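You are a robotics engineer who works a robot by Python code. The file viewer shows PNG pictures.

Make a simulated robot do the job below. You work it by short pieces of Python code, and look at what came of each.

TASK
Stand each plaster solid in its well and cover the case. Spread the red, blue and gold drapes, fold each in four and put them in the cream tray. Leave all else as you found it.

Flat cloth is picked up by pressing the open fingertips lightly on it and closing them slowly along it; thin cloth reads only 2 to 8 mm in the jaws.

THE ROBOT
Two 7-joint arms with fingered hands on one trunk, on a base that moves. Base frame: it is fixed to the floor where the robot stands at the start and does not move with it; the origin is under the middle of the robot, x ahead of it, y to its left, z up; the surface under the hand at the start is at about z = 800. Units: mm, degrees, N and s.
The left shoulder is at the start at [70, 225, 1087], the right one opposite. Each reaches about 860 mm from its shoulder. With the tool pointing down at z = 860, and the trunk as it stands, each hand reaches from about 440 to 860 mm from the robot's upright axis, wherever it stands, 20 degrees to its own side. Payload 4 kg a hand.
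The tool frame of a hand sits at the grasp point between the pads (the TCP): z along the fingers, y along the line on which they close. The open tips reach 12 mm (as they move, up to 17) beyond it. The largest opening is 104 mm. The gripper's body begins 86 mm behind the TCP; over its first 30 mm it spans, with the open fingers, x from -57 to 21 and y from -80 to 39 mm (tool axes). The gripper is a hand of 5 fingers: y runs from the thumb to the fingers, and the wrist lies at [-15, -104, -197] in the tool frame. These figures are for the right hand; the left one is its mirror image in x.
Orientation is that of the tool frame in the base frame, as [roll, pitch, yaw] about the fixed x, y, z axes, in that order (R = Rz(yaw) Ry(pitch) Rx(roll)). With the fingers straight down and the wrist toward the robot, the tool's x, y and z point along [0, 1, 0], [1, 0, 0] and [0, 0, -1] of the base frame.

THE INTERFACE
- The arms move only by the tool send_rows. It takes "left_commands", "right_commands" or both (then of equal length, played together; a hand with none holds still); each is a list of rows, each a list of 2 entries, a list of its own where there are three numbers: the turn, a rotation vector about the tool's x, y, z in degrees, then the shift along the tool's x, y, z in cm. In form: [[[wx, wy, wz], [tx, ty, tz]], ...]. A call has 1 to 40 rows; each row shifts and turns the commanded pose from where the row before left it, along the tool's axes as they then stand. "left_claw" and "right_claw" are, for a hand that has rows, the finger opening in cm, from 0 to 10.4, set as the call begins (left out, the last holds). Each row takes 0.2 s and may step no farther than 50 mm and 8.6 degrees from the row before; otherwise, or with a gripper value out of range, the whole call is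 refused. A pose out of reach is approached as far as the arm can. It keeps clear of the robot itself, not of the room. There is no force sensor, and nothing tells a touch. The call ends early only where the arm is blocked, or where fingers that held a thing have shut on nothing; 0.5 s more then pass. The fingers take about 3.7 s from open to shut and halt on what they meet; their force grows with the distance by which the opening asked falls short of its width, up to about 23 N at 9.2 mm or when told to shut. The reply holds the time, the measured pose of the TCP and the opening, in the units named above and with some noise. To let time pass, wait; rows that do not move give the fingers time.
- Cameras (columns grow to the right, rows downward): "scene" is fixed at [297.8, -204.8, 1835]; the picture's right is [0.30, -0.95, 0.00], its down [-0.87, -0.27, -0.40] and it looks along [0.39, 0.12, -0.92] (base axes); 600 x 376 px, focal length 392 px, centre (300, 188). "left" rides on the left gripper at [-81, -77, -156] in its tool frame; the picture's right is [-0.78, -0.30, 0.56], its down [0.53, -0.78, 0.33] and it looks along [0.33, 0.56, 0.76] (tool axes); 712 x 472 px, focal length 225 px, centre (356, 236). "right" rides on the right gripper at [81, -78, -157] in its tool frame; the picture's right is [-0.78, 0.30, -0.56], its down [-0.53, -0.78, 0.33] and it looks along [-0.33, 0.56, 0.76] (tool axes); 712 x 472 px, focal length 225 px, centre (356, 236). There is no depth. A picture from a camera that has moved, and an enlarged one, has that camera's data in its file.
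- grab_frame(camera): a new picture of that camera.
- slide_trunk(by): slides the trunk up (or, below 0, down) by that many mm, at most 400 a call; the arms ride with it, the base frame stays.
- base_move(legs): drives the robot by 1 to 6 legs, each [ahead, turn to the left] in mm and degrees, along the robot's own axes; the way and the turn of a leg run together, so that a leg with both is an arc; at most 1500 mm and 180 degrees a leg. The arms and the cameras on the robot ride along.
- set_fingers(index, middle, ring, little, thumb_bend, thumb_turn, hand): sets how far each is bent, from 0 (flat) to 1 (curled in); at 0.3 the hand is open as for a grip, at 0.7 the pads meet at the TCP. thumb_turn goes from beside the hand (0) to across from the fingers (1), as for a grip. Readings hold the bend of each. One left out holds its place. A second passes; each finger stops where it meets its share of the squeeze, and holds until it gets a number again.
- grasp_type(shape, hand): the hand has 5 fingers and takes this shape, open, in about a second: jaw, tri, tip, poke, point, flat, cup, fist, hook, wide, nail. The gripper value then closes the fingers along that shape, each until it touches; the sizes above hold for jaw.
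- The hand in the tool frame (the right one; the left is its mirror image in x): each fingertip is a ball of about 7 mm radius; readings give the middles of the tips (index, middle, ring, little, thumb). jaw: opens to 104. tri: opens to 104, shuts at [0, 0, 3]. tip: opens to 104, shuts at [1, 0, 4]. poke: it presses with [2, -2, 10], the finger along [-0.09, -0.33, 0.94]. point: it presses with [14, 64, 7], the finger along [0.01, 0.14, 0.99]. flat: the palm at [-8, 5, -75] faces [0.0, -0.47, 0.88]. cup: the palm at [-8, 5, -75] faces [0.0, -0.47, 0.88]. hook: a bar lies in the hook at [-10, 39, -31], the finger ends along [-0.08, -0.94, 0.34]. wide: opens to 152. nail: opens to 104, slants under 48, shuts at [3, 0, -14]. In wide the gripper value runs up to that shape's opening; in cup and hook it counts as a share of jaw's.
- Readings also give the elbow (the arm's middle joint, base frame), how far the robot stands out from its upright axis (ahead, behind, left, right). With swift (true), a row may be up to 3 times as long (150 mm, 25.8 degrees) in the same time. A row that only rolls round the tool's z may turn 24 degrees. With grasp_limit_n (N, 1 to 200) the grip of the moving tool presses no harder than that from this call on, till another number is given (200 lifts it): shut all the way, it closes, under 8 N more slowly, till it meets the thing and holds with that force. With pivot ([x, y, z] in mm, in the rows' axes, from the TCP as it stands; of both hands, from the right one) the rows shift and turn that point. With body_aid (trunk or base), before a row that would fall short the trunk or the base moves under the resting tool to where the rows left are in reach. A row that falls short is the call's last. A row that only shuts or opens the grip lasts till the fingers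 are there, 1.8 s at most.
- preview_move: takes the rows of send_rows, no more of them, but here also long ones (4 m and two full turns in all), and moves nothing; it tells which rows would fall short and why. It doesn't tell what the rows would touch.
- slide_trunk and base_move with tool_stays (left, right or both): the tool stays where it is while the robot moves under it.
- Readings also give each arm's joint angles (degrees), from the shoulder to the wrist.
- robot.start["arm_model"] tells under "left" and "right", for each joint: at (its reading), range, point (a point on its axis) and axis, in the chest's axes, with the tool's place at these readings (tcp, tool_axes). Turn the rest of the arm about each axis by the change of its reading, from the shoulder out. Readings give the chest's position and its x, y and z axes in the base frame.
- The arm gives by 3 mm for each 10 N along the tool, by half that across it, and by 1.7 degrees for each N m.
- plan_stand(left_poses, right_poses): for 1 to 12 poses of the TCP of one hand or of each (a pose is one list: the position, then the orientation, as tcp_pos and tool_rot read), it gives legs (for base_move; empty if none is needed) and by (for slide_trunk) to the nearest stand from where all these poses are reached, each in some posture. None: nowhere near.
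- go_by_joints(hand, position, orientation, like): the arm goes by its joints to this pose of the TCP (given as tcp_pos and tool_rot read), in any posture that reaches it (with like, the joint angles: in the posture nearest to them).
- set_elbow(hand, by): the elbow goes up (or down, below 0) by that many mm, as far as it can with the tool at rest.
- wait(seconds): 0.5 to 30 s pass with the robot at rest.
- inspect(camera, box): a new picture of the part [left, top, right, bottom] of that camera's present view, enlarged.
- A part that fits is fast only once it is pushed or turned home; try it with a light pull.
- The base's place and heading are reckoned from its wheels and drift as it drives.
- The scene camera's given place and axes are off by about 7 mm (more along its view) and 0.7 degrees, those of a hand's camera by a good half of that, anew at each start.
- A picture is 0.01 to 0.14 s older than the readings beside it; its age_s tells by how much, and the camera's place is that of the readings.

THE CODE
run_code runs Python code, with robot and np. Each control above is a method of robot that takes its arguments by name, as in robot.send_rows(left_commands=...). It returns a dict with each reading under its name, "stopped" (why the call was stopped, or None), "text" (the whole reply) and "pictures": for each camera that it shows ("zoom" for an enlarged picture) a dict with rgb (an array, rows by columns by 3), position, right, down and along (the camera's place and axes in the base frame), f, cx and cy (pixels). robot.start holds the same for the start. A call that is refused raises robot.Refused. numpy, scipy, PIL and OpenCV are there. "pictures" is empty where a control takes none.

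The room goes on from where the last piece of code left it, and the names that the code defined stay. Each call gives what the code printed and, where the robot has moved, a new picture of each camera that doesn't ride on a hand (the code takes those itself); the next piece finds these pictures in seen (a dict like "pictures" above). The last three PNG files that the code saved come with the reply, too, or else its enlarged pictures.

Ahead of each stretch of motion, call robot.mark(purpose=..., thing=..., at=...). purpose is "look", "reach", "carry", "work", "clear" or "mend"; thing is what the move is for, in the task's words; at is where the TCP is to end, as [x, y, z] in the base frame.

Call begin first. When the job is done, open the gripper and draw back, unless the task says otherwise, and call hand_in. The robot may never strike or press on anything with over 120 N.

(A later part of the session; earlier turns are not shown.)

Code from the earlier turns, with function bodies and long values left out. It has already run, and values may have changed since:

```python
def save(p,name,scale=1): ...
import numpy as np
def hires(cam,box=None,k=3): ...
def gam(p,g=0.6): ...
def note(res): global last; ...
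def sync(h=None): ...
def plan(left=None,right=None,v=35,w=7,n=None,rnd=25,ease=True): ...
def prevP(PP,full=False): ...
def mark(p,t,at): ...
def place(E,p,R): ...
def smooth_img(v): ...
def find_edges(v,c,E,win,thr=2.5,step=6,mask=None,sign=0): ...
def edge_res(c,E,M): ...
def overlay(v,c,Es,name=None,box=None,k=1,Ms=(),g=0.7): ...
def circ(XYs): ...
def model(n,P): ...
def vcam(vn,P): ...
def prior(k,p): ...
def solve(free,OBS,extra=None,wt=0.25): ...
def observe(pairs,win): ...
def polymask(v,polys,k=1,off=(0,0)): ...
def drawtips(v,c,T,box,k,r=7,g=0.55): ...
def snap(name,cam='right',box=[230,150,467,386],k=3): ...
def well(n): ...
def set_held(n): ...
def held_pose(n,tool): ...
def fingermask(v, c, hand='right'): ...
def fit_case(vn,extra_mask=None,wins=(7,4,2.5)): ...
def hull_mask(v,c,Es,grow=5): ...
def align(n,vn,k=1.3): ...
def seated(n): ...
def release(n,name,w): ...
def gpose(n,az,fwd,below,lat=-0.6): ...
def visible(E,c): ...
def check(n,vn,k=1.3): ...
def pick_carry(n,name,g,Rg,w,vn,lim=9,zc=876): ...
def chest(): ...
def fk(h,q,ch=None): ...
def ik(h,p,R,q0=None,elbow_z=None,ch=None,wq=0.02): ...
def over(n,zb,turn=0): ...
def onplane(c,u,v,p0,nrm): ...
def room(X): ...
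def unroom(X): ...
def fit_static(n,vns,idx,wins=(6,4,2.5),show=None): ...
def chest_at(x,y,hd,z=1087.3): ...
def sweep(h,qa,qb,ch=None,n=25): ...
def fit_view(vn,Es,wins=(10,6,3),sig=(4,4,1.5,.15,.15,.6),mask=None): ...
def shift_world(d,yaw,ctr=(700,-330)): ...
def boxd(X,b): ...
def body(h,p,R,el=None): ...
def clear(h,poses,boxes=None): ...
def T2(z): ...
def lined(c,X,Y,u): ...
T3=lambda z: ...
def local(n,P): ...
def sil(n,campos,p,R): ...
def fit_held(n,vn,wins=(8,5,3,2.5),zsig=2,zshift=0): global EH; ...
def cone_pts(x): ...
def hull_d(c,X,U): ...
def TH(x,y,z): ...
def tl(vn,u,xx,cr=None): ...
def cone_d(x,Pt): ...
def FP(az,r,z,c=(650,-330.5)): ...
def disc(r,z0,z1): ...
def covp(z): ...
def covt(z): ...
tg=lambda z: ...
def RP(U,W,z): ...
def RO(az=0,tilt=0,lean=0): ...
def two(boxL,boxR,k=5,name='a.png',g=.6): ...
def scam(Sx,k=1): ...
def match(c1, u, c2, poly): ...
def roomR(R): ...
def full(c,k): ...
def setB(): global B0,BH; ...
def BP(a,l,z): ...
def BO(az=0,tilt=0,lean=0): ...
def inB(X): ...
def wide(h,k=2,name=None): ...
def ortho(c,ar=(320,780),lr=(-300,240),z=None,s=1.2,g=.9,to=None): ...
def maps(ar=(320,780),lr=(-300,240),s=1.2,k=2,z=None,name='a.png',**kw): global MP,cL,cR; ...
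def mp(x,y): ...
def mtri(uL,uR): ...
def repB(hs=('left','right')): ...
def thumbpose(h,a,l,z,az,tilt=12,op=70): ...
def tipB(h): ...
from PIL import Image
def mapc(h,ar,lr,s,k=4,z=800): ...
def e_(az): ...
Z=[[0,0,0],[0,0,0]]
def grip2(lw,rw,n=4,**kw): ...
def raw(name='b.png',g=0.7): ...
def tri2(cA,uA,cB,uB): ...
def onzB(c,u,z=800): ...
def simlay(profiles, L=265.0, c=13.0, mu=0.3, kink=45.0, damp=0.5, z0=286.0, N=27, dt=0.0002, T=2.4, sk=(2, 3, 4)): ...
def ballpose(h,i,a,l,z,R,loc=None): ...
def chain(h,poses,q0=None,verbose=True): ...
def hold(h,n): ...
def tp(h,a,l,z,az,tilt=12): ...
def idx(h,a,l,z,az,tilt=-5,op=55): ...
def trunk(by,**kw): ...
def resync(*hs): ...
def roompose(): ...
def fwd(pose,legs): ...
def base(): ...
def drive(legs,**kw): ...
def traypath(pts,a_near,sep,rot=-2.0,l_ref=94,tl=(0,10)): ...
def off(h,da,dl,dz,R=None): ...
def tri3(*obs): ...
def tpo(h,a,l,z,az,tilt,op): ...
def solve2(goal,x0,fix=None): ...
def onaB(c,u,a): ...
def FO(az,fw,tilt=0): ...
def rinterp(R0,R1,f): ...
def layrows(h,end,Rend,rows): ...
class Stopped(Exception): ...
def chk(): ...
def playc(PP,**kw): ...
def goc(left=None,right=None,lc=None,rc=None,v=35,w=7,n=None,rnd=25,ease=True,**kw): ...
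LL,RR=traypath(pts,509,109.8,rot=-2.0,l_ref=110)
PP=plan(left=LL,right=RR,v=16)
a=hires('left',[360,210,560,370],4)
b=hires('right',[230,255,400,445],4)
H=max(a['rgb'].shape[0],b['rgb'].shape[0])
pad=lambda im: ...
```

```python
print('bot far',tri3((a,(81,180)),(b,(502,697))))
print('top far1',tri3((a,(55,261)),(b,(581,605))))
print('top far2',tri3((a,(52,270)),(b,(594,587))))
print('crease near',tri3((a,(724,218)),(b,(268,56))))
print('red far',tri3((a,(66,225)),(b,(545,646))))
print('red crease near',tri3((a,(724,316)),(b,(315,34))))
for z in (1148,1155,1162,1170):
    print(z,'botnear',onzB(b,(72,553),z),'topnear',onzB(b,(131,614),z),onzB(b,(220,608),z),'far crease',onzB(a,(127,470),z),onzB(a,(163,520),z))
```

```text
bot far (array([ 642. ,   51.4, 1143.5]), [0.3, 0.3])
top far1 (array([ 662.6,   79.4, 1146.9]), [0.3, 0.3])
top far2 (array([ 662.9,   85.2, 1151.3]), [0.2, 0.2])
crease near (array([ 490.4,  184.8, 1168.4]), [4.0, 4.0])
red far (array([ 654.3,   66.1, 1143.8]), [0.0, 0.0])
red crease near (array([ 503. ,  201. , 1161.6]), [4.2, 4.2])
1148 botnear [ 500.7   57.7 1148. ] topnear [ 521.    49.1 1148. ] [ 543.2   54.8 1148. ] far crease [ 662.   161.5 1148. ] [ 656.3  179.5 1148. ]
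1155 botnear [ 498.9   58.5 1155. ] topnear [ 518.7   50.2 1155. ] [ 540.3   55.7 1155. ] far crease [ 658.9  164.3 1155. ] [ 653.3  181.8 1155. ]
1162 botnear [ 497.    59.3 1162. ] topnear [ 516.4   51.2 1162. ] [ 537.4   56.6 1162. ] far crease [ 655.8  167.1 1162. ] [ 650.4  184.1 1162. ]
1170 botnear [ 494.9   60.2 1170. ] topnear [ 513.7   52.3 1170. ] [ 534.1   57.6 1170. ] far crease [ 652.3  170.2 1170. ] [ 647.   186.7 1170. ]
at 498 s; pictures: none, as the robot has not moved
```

```python
resync()
RRp=[(BP(490,40,1300),BO(70,0)),(BP(450,-110,1300),BO(40,0))]
LLp=[(BP(590,150,1275),BO(-55,5)),(BP(531,72,1205),BO(10,0))]
PP=plan(left=LLp,right=RRp,v=30,w=7)
print(prevP(PP))
chain('left',LLp+[(BP(531,70,1160),BO(10,0)),(BP(505,68,1165),BO(0,0))]); chain('right',RRp);
```

```text
preview 17 rows: every row is in reach
True
   left [ 590.  150. 1275.] err 0.0 [ 66.  43. -50.  95.  82. -72. -12.] elbow [ 309.  439. 1347.]
   left [ 531.   72. 1205.] err 0.0 [  56.   23.  -57.  113.   26. -108.   70.] elbow [ 337.  337. 1273.]
   left [ 531.   70. 1160.] err 0.0 [  52.   24.  -61.  111.   22. -103.   71.] elbow [ 322.  341. 1254.]
   left [ 505.   68. 1165.] err 0.0 [ 51.  27. -61. 118.  25. -99.  66.] elbow [ 313.  361. 1256.]
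   right [ 490.   40. 1300.] err 0.0 [ 116.   24. -112.  103.  110.  -39.    2.] elbow [ 353. -343. 1567.]
   right [ 450. -110. 1300.] err 0.0 [ 125.   51. -118.  128.   83.  -47.   42.] elbow [ 260. -468. 1559.]
at 498 s; pictures: scene
```

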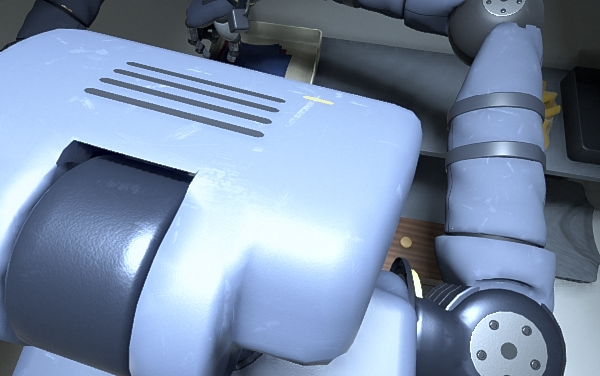

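```python
RRp=[(BP(485,0,1300),BO(70,0)),(BP(460,-170,1300),BO(40,0))]
LLp=[(BP(595,150,1275),BO(-55,5)),(BP(531,72,1205),BO(6,0))]
PP=plan(left=LLp,right=RRp,v=30,w=7)
assert prevP(PP)
mark('mend','blue drape: square its upper half',LLp[-1][0])
r=playc(PP,lc=36,rc=45)
repB()
maps(ar=(450,700),lr=(-20,240),s=2.2,z=1152)
raw('b.png')
```

```text
preview 17 rows: every row is in reach
t 502.2 stopped: None
  left [ 761.7   15.7 1203.9] err [-0.4 -0.3 -1.1] 0.4 w 34.2 elb [535.0, 278.0, 1324.0] q [66, 29, -70, 114, 36, -99, 77]
  right [ 729.7 -234.1 1297.6] err [-1.4  0.2 -2.4] 0.4 w 43.4 elb [544.0, -603.0, 1540.0] q [128, 60, -123, 127, 89, -46, 28]
  left B [ 530.6   71.8 1203.9] err [-0.4 -0.2 -1.1] w 34.2 elbow room [ 566.  207. 1324.] q [66, 29, -70, 114, 36, -99, 77]
  right B [ 458.6 -169.5 1297.6] err [-1.4  0.5 -2.4] w 43.4 elbow room [ 462. -668. 1540.] q [128, 60, -123, 127, 89, -46, 28]
at 502 s; pictures: scene, a.png, b.png
```

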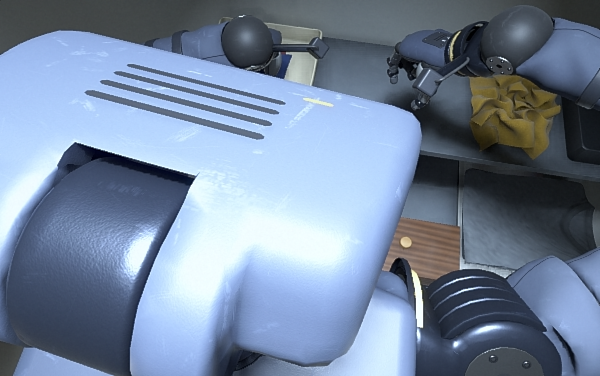

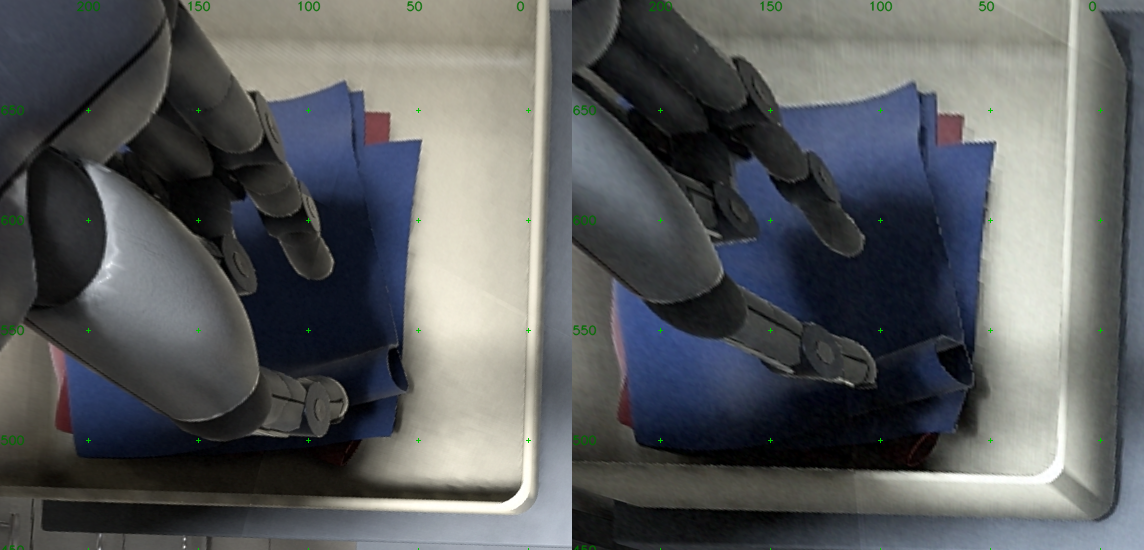

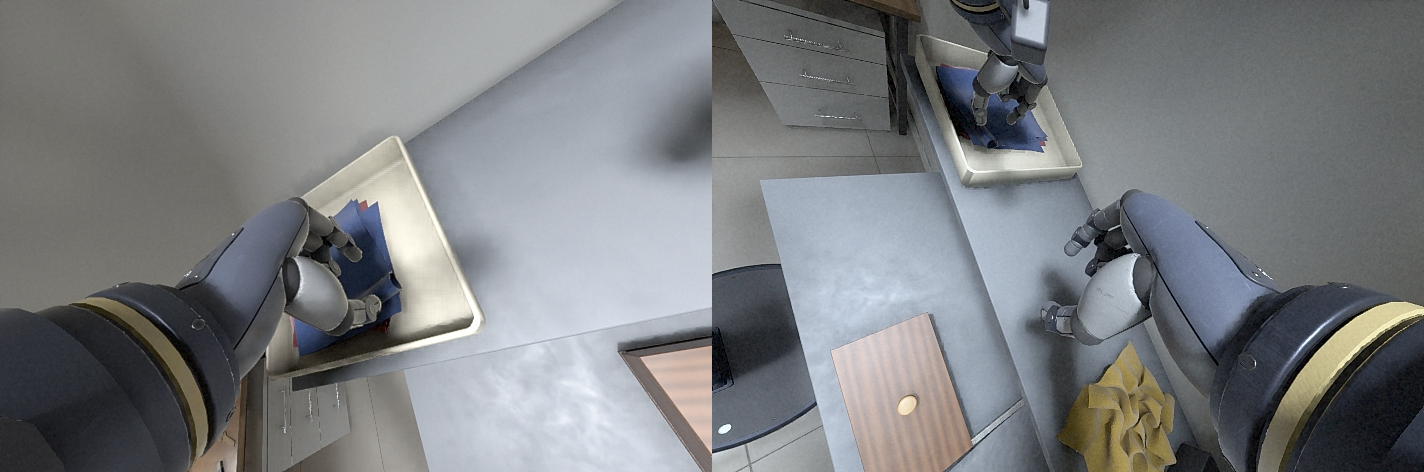

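```python
a=hires('left',[340,250,430,340],8); b=hires('right',[240,100,320,170],9)
H=max(a['rgb'].shape[0],b['rgb'].shape[0]);pad=lambda im:np.pad(im,((0,H-im.shape[0]),(0,0),(0,0)))
Image.fromarray(np.hstack([pad(gam(a,.5)['rgb']),pad(gam(b,.5)['rgb'])])).save('a.png'); print(a['rgb'].shape,b['rgb'].shape)
```

```text
(720, 720, 3) (630, 720, 3)
at 502 s; pictures: a.png
```

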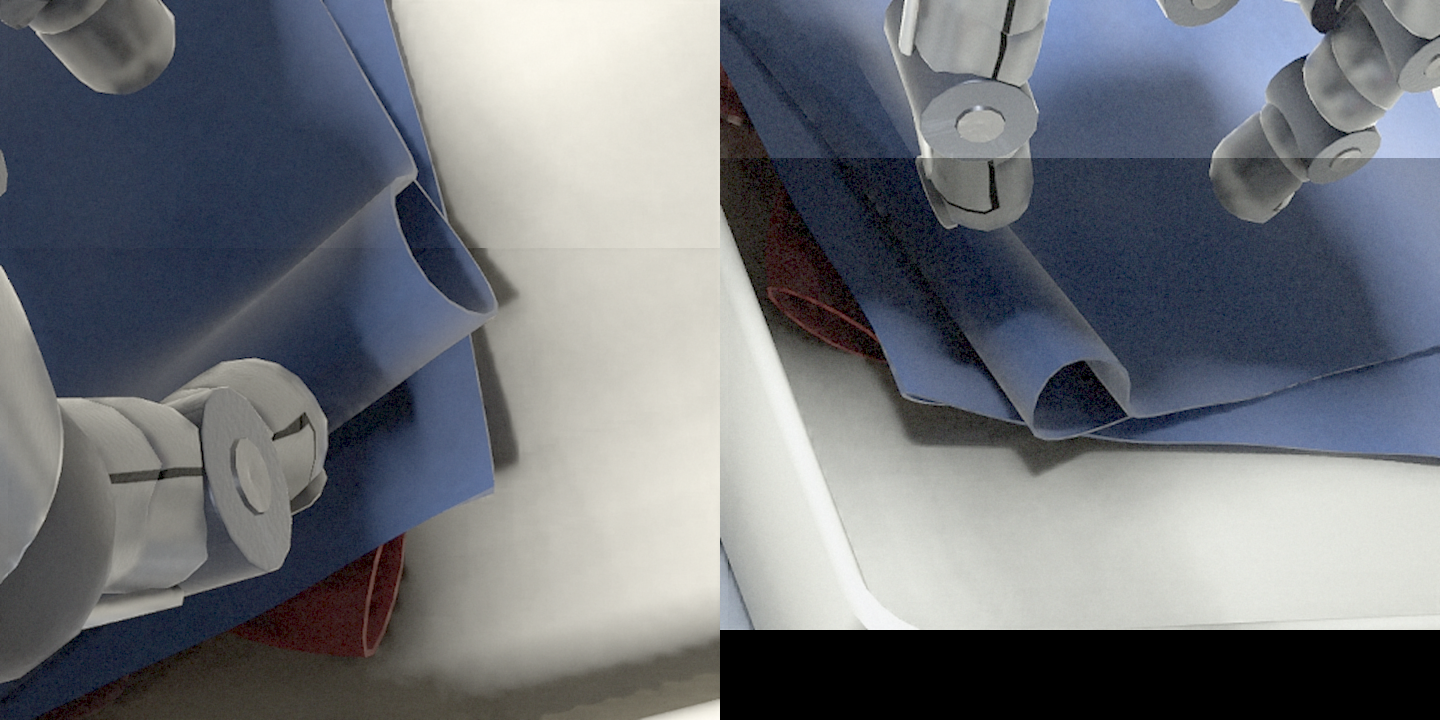

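```python
print('bot near corner',tri3((a,(493,490)),(b,(183,396))))
print('tube near bottom',tri3((a,(494,312)),(b,(322,437))))
print('tube far foot',tri3((a,(416,178)),(b,(411,416))))
print('tube crest',tri3((a,(396,196)),(b,(377,361))))
print('tube crest near',tri3((a,(420,268)),(b,(332,372))))
print('red corner',tri3((a,(368,655)),(b,(50,290))))
print(tipB('left') if True else '')
```

```text
bot near corner (array([ 500.1,   61. , 1160.6]), [3.8, 3.8])
tube near bottom (array([ 518.6,   51.7, 1164.2]), [2.2, 2.2])
tube far foot (array([ 536.2,   54.9, 1166. ]), [2.2, 2.2])
tube crest (array([ 527.3,   53.8, 1180.4]), [4.9, 4.9])
tube crest near (array([ 521.3,   55.9, 1174.5]), [4.4, 4.4])
red corner (array([ 488.7,   85.7, 1153.6]), [4.6, 4.6])
[[ 555.4   74.3 1199.6]
 [ 505.4   68.7 1199.8]]
at 502 s; pictures: none, as the robot has not moved
```

```python
mark('mend','blue drape: square its upper half',BP(524,70,1174))
r=goc(left=[(BP(525,70,1174.5),BO(8,0))],v=14)
r=robot.send_rows(left_commands=[Z]*3,left_claw=0,grasp_limit_n=13); note(r); print(r['stopped'])
repB(('left',))
a=hires('left',[320,200,440,360],4); b=hires('right',[220,80,350,170],6)
H=max(a['rgb'].shape[0],b['rgb'].shape[0]);pad=lambda im:np.pad(im,((0,H-im.shape[0]),(0,0),(0,0)))
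Image.fromarray(np.hstack([pad(gam(a,.5)['rgb']),pad(gam(b,.5)['rgb'])])).save('a.png')
```

```text
t 503.7 stopped: None
  left [ 756.9   11.9 1173.3] err [ 0.4 -1.1 -1.2] 0.4 w 34.2 elb [530.0, 274.0, 1308.0] q [63, 28, -72, 113, 32, -98, 80]
None
  left B [ 525.3   69.  1173.5] err [ 0.3 -1.  -1. ] w 0.0 elbow room [ 561.  205. 1308.] q [63, 28, -72, 113, 32, -98, 80]
at 506 s; pictures: scene, a.png
```

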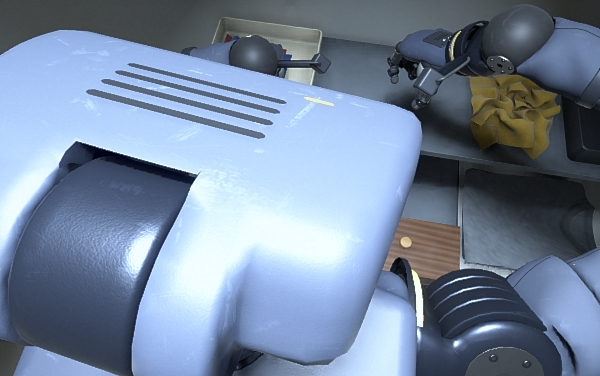

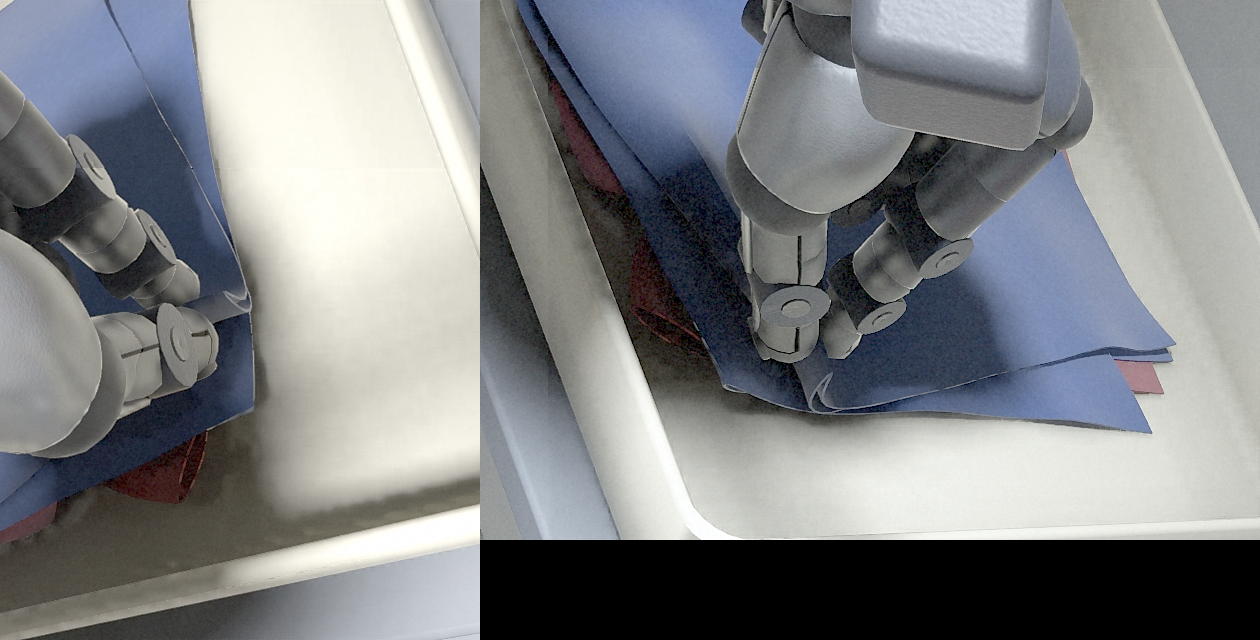

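```python
r=goc(left=[(BP(520,69,1181),BO(5,0)),(BP(508,66,1182),BO(-2,0))],v=7)
repB(('left',))
maps(ar=(450,700),lr=(-20,240),s=2.2,z=1150)
```

```text
t 508.3 stopped: None
  left [ 740.2    5.3 1181. ] err [-0.2 -1.  -1. ] 0.1 w 0.0 elb [521.0, 290.0, 1315.0] q [64, 32, -72, 118, 35, -94, 74]
  left B [ 507.7   65.  1181. ] err [-0.3 -1.  -1. ] w 0.0 elbow room [ 554.  221. 1315.] q [64, 32, -72, 118, 35, -94, 74]
at 508 s; pictures: scene, a.png
```

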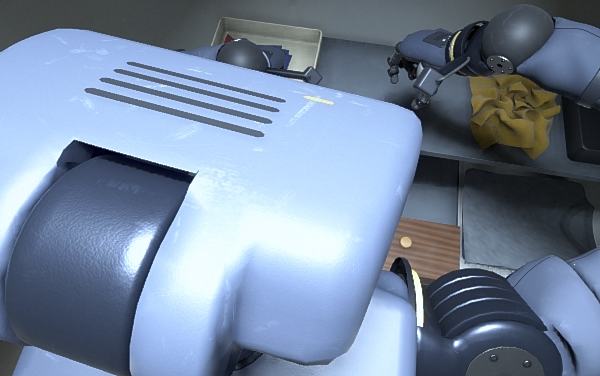

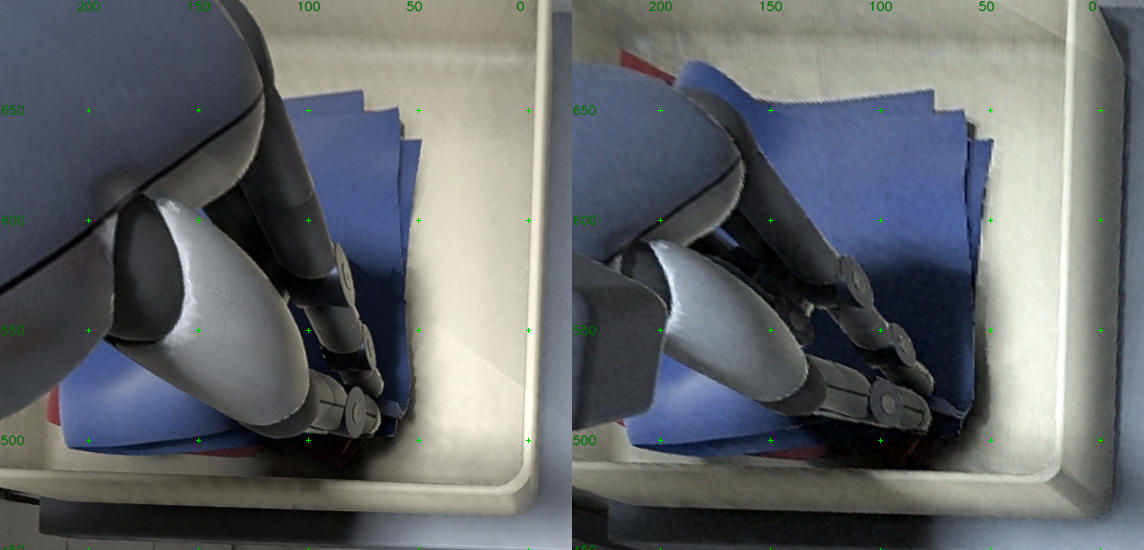

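```python
a=hires('left',[350,270,410,340],10); b=hires('right',[235,110,345,170],9)
H=max(a['rgb'].shape[0],b['rgb'].shape[0]);pad=lambda im:np.pad(im,((0,H-im.shape[0]),(0,0),(0,0)))
Image.fromarray(np.hstack([pad(gam(a,.5)['rgb']),pad(gam(b,.5)['rgb'])])).save('a.png'); print(a['rgb'].shape,b['rgb'].shape)
```

```text
(700, 600, 3) (540, 990, 3)
at 508 s; pictures: a.png
```

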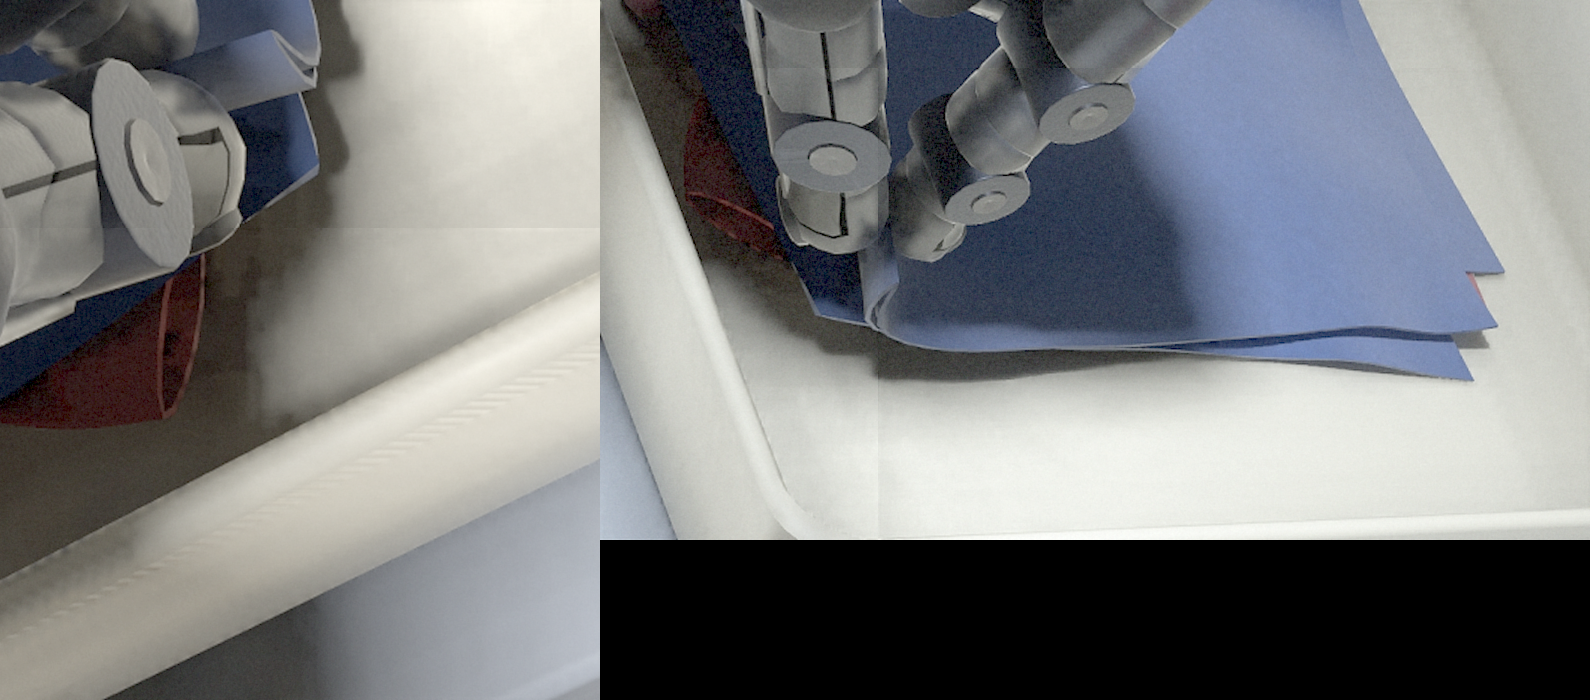

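```python
r=goc(left=[(BP(497,65,1182),BO(-5,6))],v=5)
repB(('left',))
maps(ar=(450,700),lr=(-20,240),s=2.2,z=1150)
```

```text
t 509.7 stopped: None
  left [ 730.     1.9 1180.7] err [ 0.3 -1.7 -1.3] 0.1 w 0.0 elb [511.0, 298.0, 1310.0] q [62, 34, -74, 124, 28, -92, 75]
  left B [ 497.1   63.3 1180.7] err [ 0.1 -1.7 -1.3] w 0.0 elbow room [ 545.  230. 1310.] q [62, 34, -74, 124, 28, -92, 75]
at 510 s; pictures: scene, a.png
```

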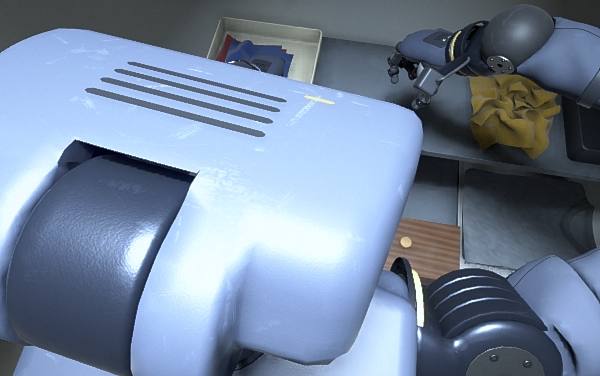

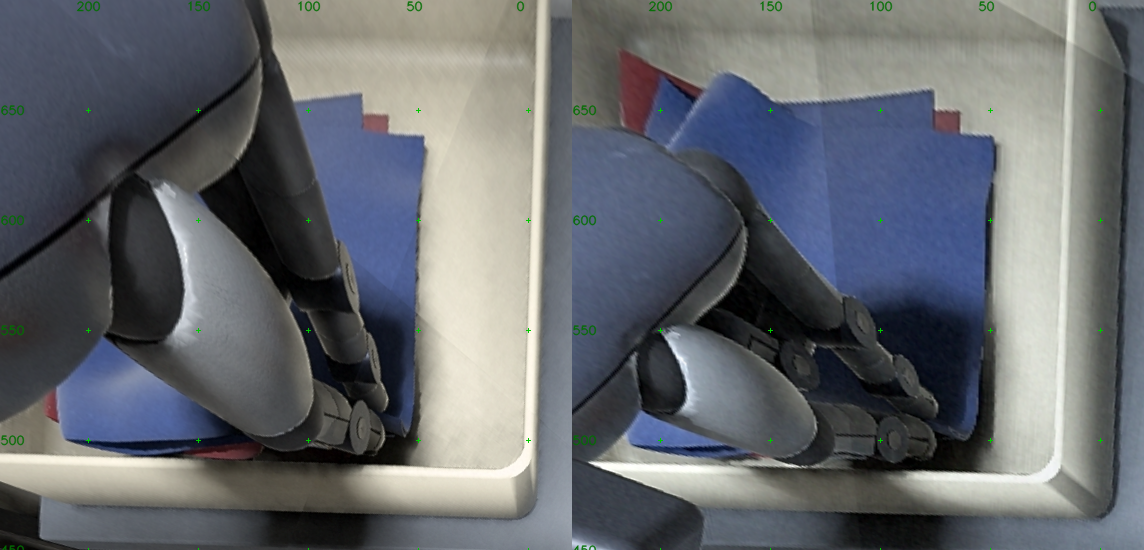

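```python
r=goc(left=[(BP(488,67,1188),BO(-8,4))],v=5)
repB(('left',))
maps(ar=(450,700),lr=(-20,240),s=2.2,z=1150)
a=hires('left',[350,270,410,340],10); b=hires('right',[225,110,345,175],8)
H=max(a['rgb'].shape[0],b['rgb'].shape[0]);pad=lambda im:np.pad(im,((0,H-im.shape[0]),(0,0),(0,0)))
Image.fromarray(np.hstack([pad(gam(a,.5)['rgb']),pad(gam(b,.5)['rgb'])])).save('b.png')
```

```text
t 510.9 stopped: None
  left [ 721.1    2.7 1187. ] err [ 0.6 -1.4 -1. ] 0.3 w 0.0 elb [508.0, 304.0, 1315.0] q [63, 35, -73, 125, 32, -91, 72]
  left B [ 488.4   65.5 1187. ] err [ 0.4 -1.5 -1. ] w 0.0 elbow room [ 543.  237. 1315.] q [63, 35, -73, 125, 32, -91, 72]
at 511 s; pictures: scene, a.png, b.png
```

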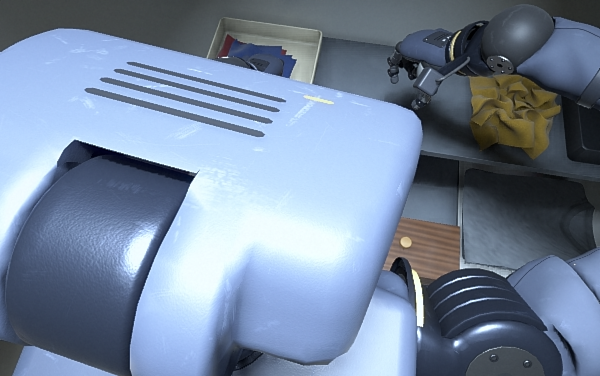

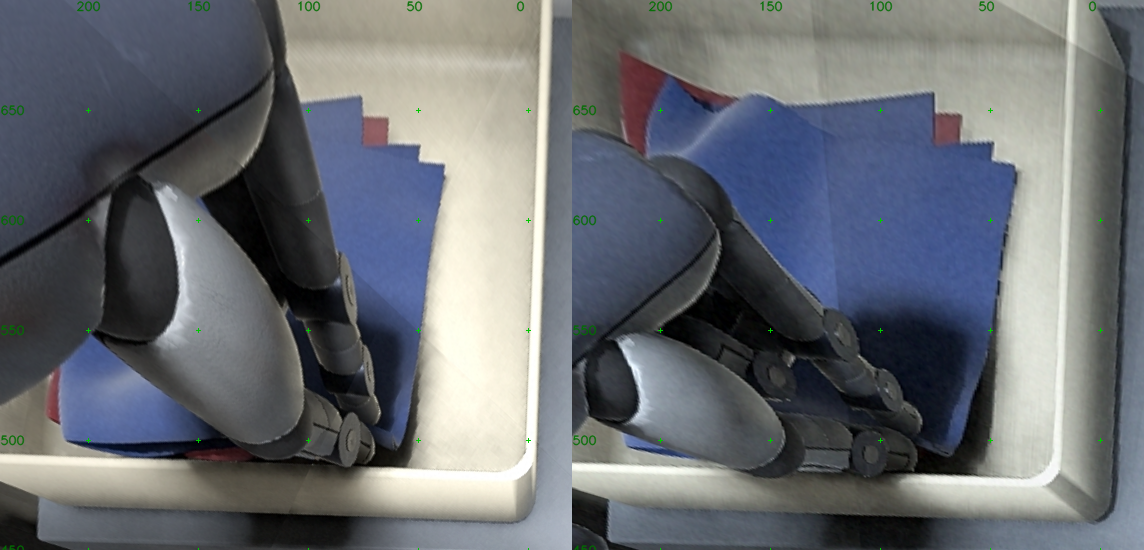

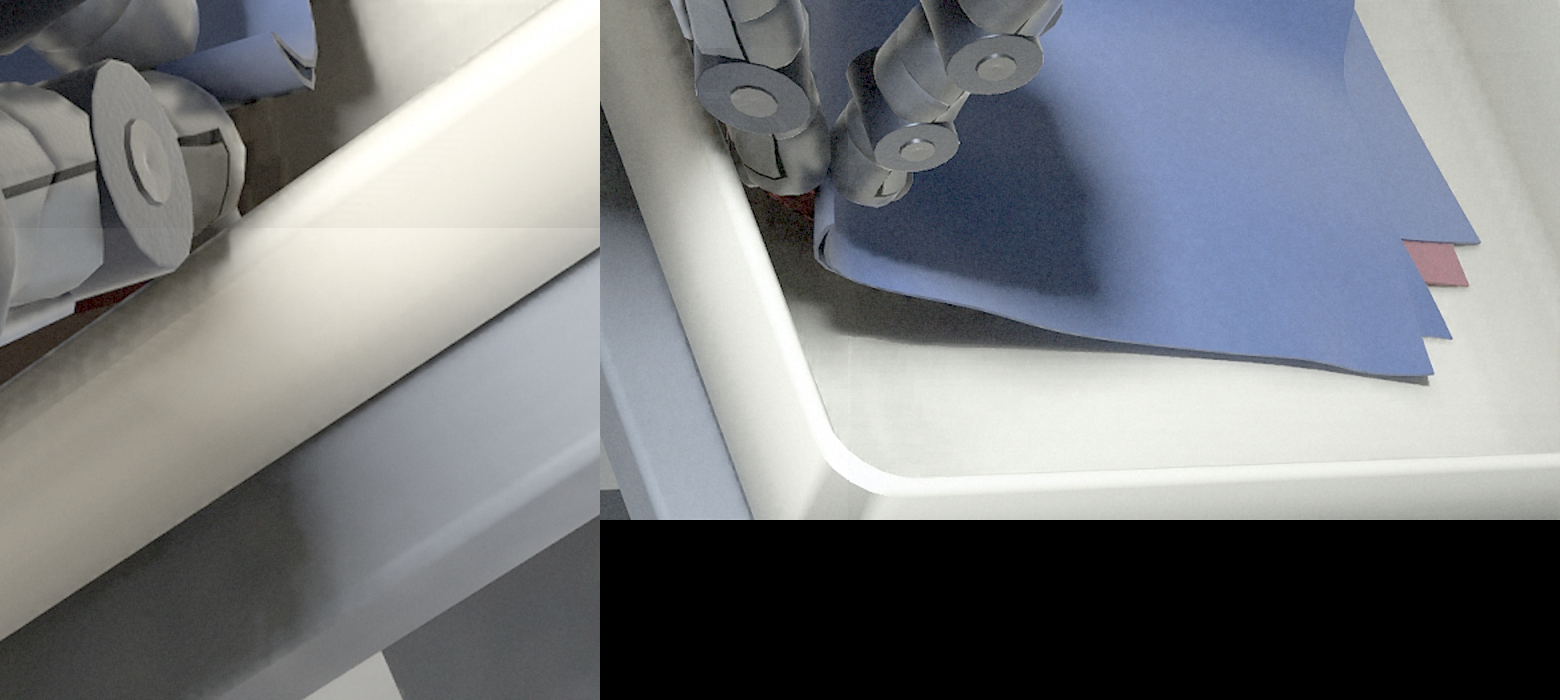

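```python
r=goc(left=[(BP(495,69,1178),BO(-4,8)),(BP(505,72,1175),BO(2,10))],v=5)
repB(('left',))
maps(ar=(450,700),lr=(-20,240),s=2.2,z=1150)
a=hires('left',[350,270,410,340],10); b=hires('right',[225,110,345,175],8)
H=max(a['rgb'].shape[0],b['rgb'].shape[0]);pad=lambda im:np.pad(im,((0,H-im.shape[0]),(0,0),(0,0)))
Image.fromarray(np.hstack([pad(gam(a,.5)['rgb']),pad(gam(b,.5)['rgb'])])).save('b.png')
```

```text
t 512.8 stopped: None
  left [ 736.9   10.5 1173.7] err [ 0.5 -1.3 -1.3] 0.2 w 0.0 elb [511.0, 293.0, 1301.0] q [61, 32, -77, 123, 20, -96, 81]
  left B [ 505.3   70.7 1173.7] err [ 0.3 -1.3 -1.3] w 0.0 elbow room [ 544.  225. 1301.] q [61, 32, -77, 123, 20, -96, 81]
at 513 s; pictures: scene, a.png, b.png
```

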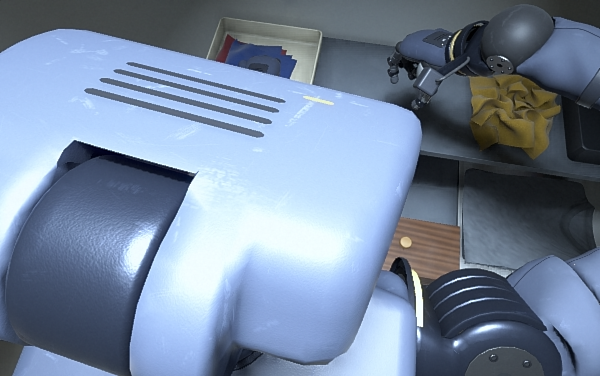

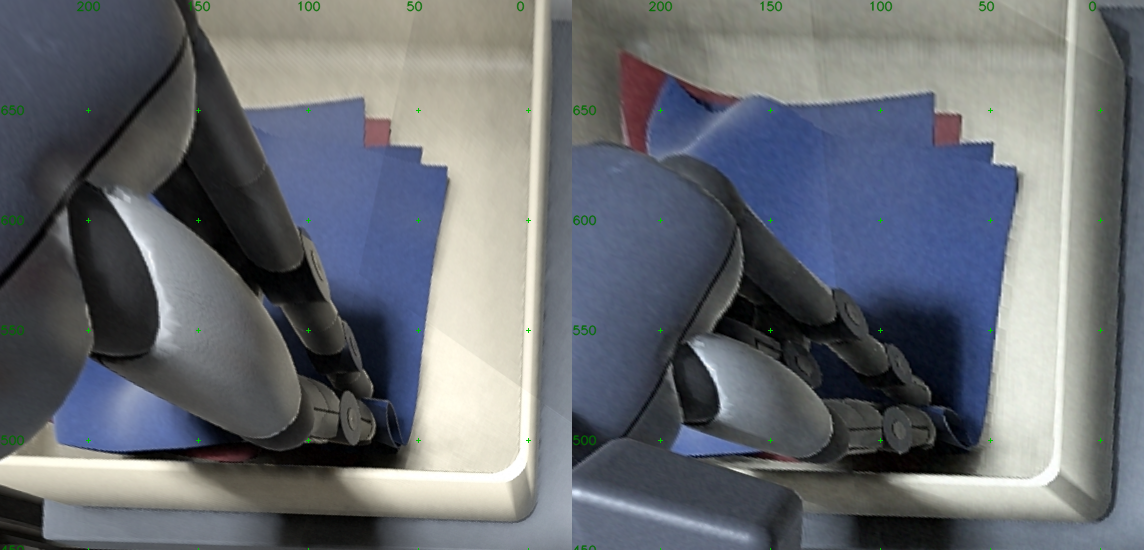

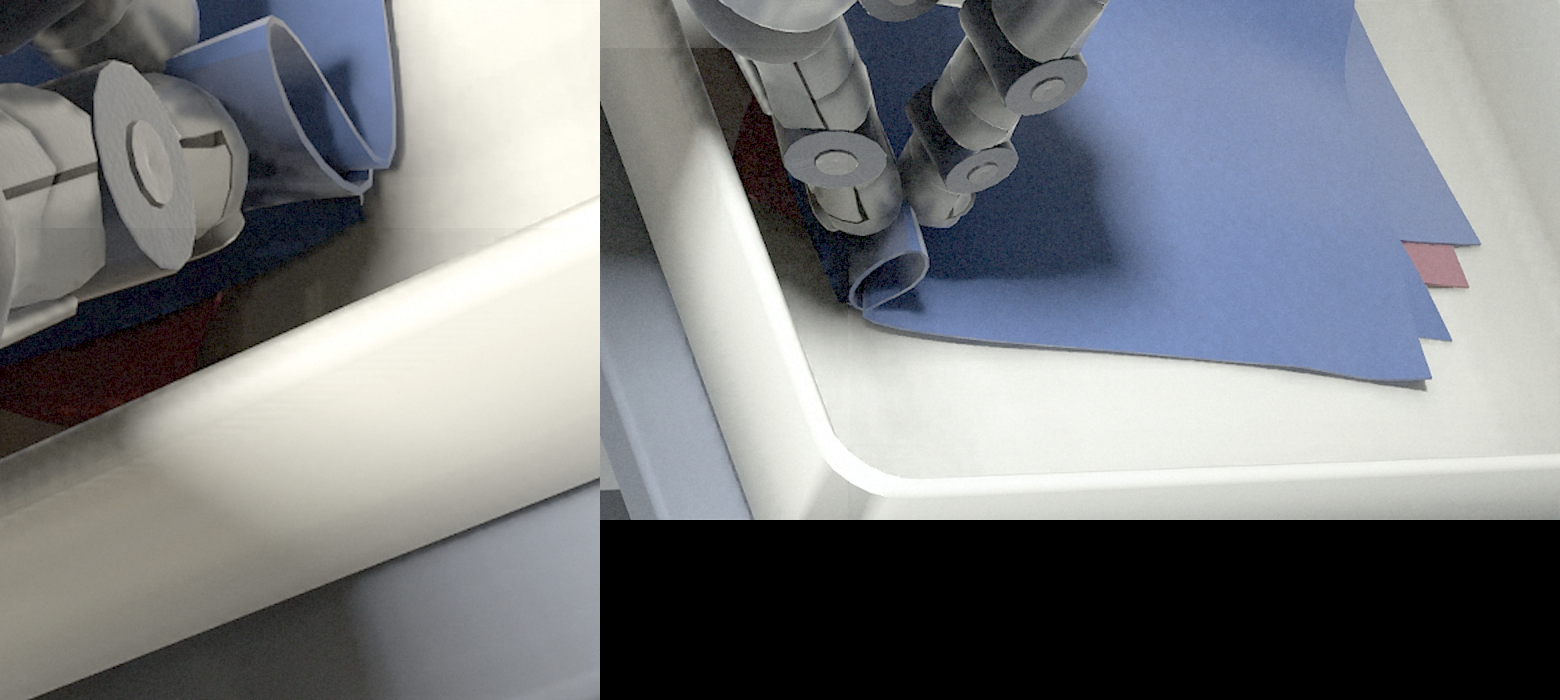

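```python
print([j['range'] for j in robot.start['arm_model']['left']['joints']] if 'joints' in robot.start['arm_model']['left'] else robot.start['arm_model']['left'])
for az,tl in [(20,-8),(12,-10),(0,-16),(-20,-18)]:
    print(az,tl); chain('left',[idx('left',618,43,1151,az,tl,30),idx('left',646,57,1151,az,tl,30)])
b=hires('right',[305,130,340,165],16); save(gam(b,.5),'a.png')
```

```text
{'at': [81.65, 36.64, -58.98, 102.06, 55.78, -96.79, 53.44], 'range': [[-66.0, 170.0], [-23.0, 147.0], [-147.0, 147.0], [2.0, 144.0], [-164.0, 164.0], [-115.0, 115.0], [-172.0, 172.0]], 'point': [[69.8, 155.0, 0.1], [69.8, 225.0, 0.1], [148.4, 284.1, -11.5], [343.4, 408.2, -29.6], [401.3, 337.9, 14.6], [486.0, 169.9, 109.5], [519.1, 169.9, 65.6]], 'axis': [[0.0, -1.0, 0.0], [0.145, 0.0, 0.9894], [-0.794, -0.5967, 0.1164], [0.1799, -0.4135, -0.8925], [-0.4021, 0.7972, -0.4504], [-0.6411, -0.5963, -0.4831], [-0.6016, -0.0004, 0.7988]], 'slides': [False, False, False, False, False, False, False], 'tcp': [590.4, 154.9, -87.7], 'tool_axes': [[-0.0008, 1.0, -0.0002], [1.0, 0.0008, -0.0003], [-0.0003, -0.0002, -1.0]]}
20 -8
   left [ 598.   36. 1158.] err 0.0 [ 65.  15. -68.  86.  35. -98.  79.] elbow [ 371.  290. 1310.]
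   left [ 626.   50. 1158.] err 0.0 [ 67.  15. -67.  80.  36. -94.  75.] elbow [ 374.  289. 1317.]
12 -10
   left [ 598.   39. 1158.] err 0.0 [ 66.  17. -68.  86.  39. -94.  71.] elbow [ 370.  301. 1314.]
   left [ 626.   53. 1158.] err 0.0 [ 67.  16. -67.  80.  40. -90.  66.] elbow [ 373.  300. 1320.]
0 -16
   left [ 598.   43. 1161.] err 0.0 [ 67.  17. -66.  82.  47. -91.  55.] elbow [ 372.  304. 1320.]
   left [ 626.   57. 1161.] err 0.0 [ 68.  16. -65.  75.  48. -88.  50.] elbow [ 376.  300. 1327.]
-20 -18
   left [ 600.   50. 1161.] err 0.0 [ 67.  18. -65.  79.  55. -86.  32.] elbow [ 372.  310. 1324.]
   left [ 628.   64. 1161.] err 0.0 [ 69.  17. -64.  71.  56. -84.  27.] elbow [ 376.  304. 1332.]
at 513 s; pictures: a.png
```

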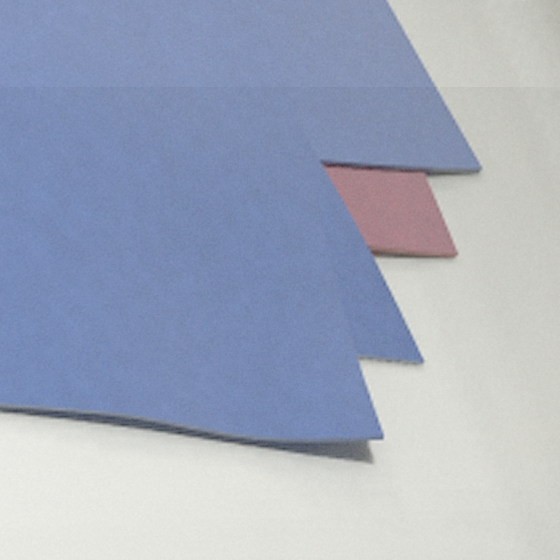

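```python
r=goc(left=[(BP(501,71,1177),BO(2,8))],n=1)
r=robot.send_rows(left_commands=[Z]*2,left_claw=3.0); note(r); print(r['stopped']); sync('left')
LLp=[(BP(505,70,1205),BO(4,4)),idx('left',615,46,1195,18,-8,30),idx('left',620,46,1160,20,-8,30)]
mark('mend','blue drape: draw its upper corner onto the lower ones',LLp[-1][0])
r=goc(left=LLp,v=22)
repB(('left',)); print(tipB('left'))
maps(ar=(450,700),lr=(-20,240),s=2.2,z=1146)
raw('b.png')
```

```text
t 513.5 stopped: None
  left [ 733.2    9.1 1176.2] err [ 0.6 -1.  -0.8] 0.4 w 0.0 elb [512.0, 292.0, 1303.0] q [61, 32, -76, 123, 23, -96, 81]
None
t 517.5 stopped: None
  left [ 836.2   -5.6 1166.5] err [ 0.2 -0.1 -0.3] 0.4 w 31.6 elb [572.0, 207.0, 1317.0] q [67, 15, -68, 86, 37, -98, 78]
  left B [ 600.7   38.7 1166.5] err [ 0.2 -0.2 -0.3] w 31.6 elbow room [ 594.  132. 1317.] q [67, 15, -68, 86, 37, -98, 78]
[[ 621.1   45.8 1159.5]
 [ 578.8   30.3 1167. ]]
at 517 s; pictures: scene, a.png, b.png
```

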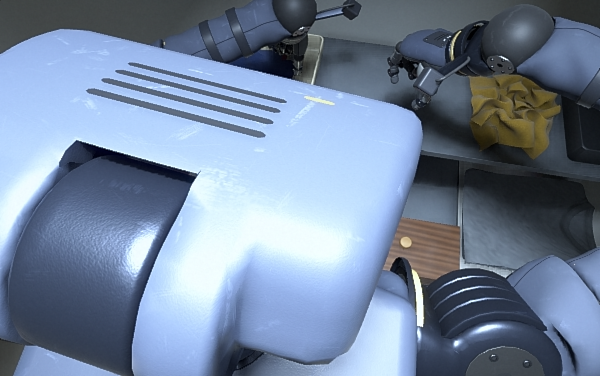

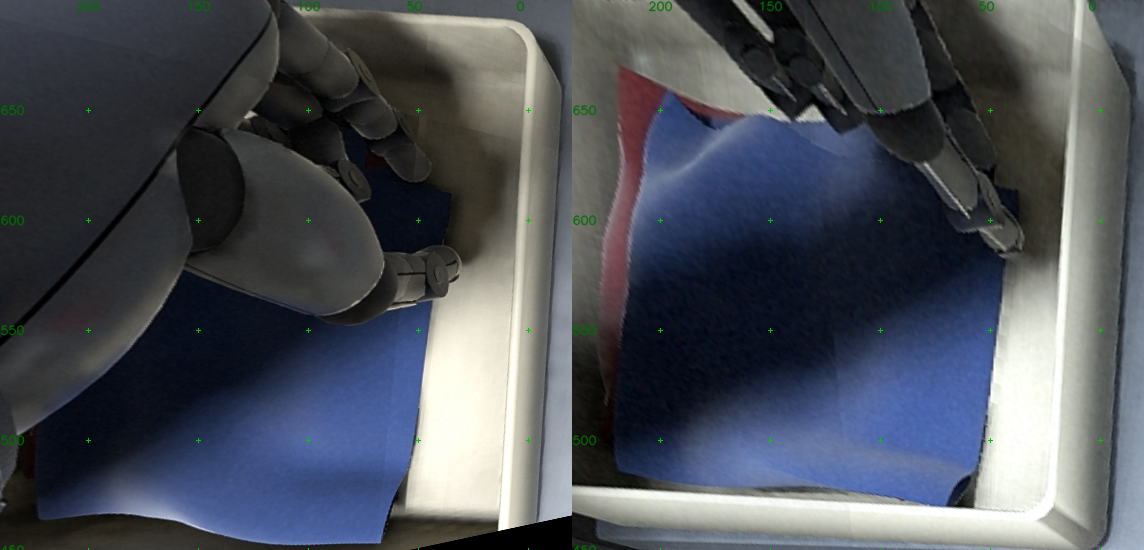

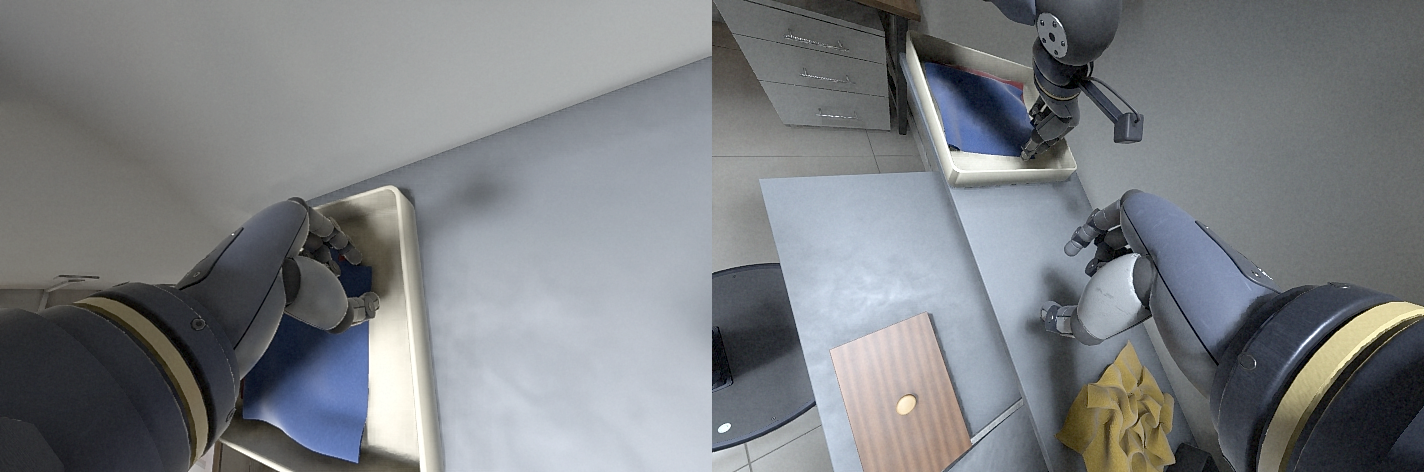

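```python
a=hires('left',[310,225,400,315],8); b=hires('right',[290,120,350,175],10)
H=max(a['rgb'].shape[0],b['rgb'].shape[0]);pad=lambda im:np.pad(im,((0,H-im.shape[0]),(0,0),(0,0)))
Image.fromarray(np.hstack([pad(gam(a,.4)['rgb']),pad(gam(b,.4)['rgb'])])).save('a.png')
maps(ar=(430,720),lr=(-40,260),s=1.8,z=1184,name='b.png')
```

```text
at 517 s; pictures: a.png, b.png
```

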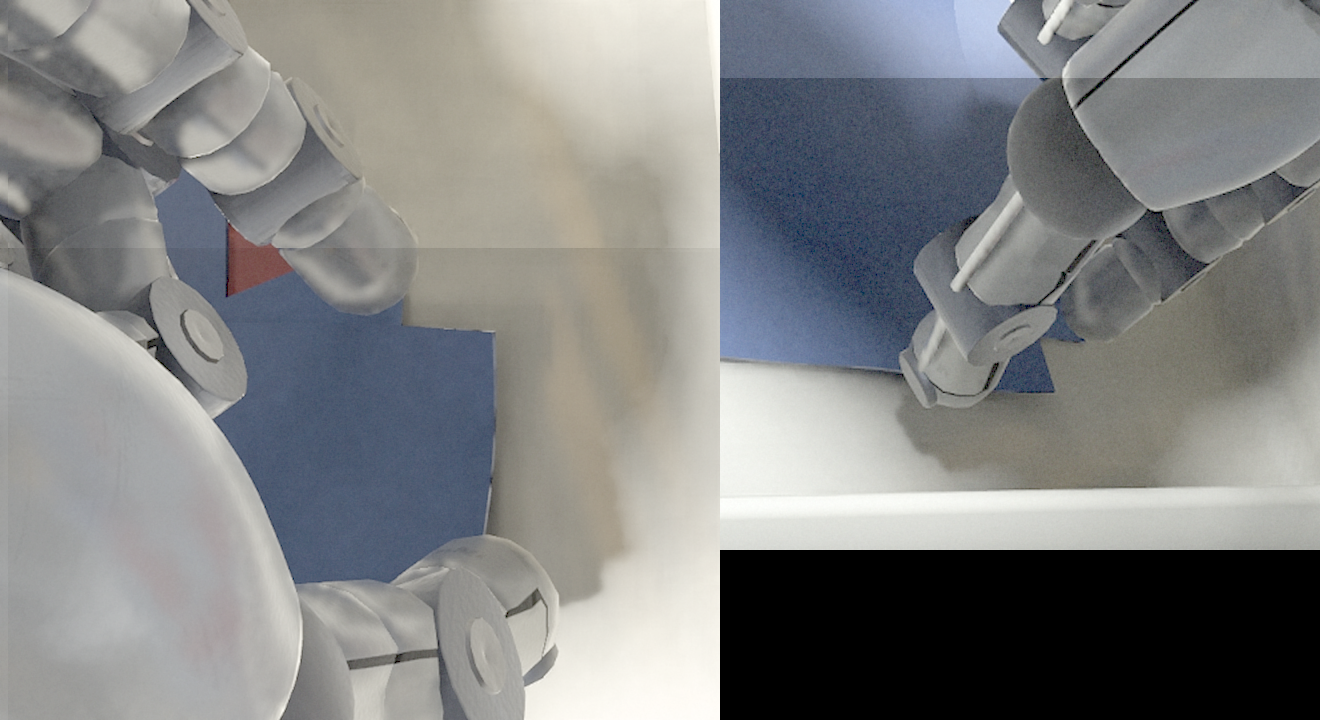

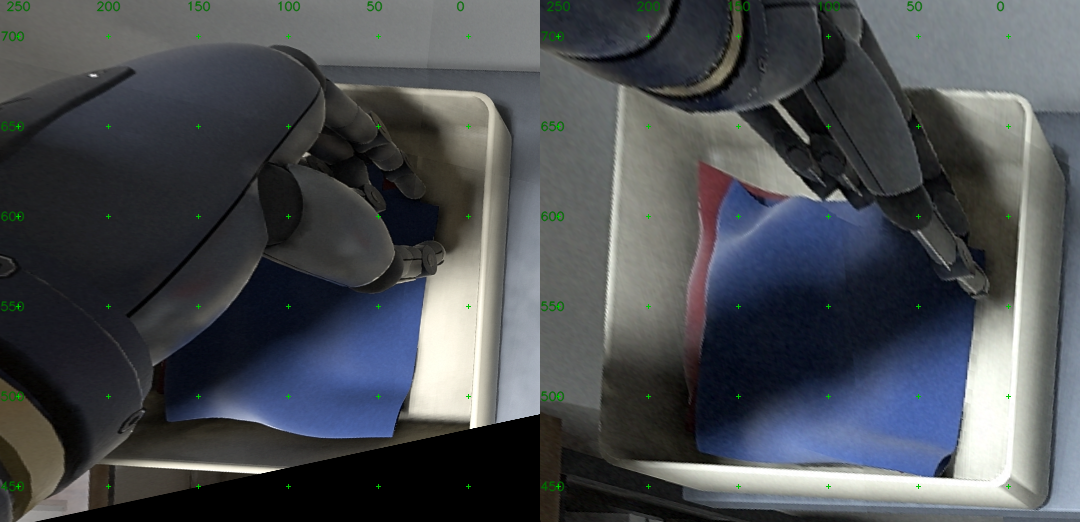

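```python
print('top corner',tri3((a,(496,332)),(b,(334,391))))
print('junction',onzB(a,(403,324),1145),'ply3 corner',onzB(b,(364,343),1143.5),'red/ply4',onzB(a,(227,296),1146),'edge',onzB(a,(487,530),1145))
```

```text
top corner (array([ 612. ,   36.4, 1146.9]), [3.7, 3.7])
junction [ 615.8   45.4 1145. ] ply3 corner [ 627.6   53.1 1143.5] red/ply4 [ 623.3   69.7 1146. ] edge [ 591.    37.1 1145. ]
at 517 s; pictures: none, as the robot has not moved
```

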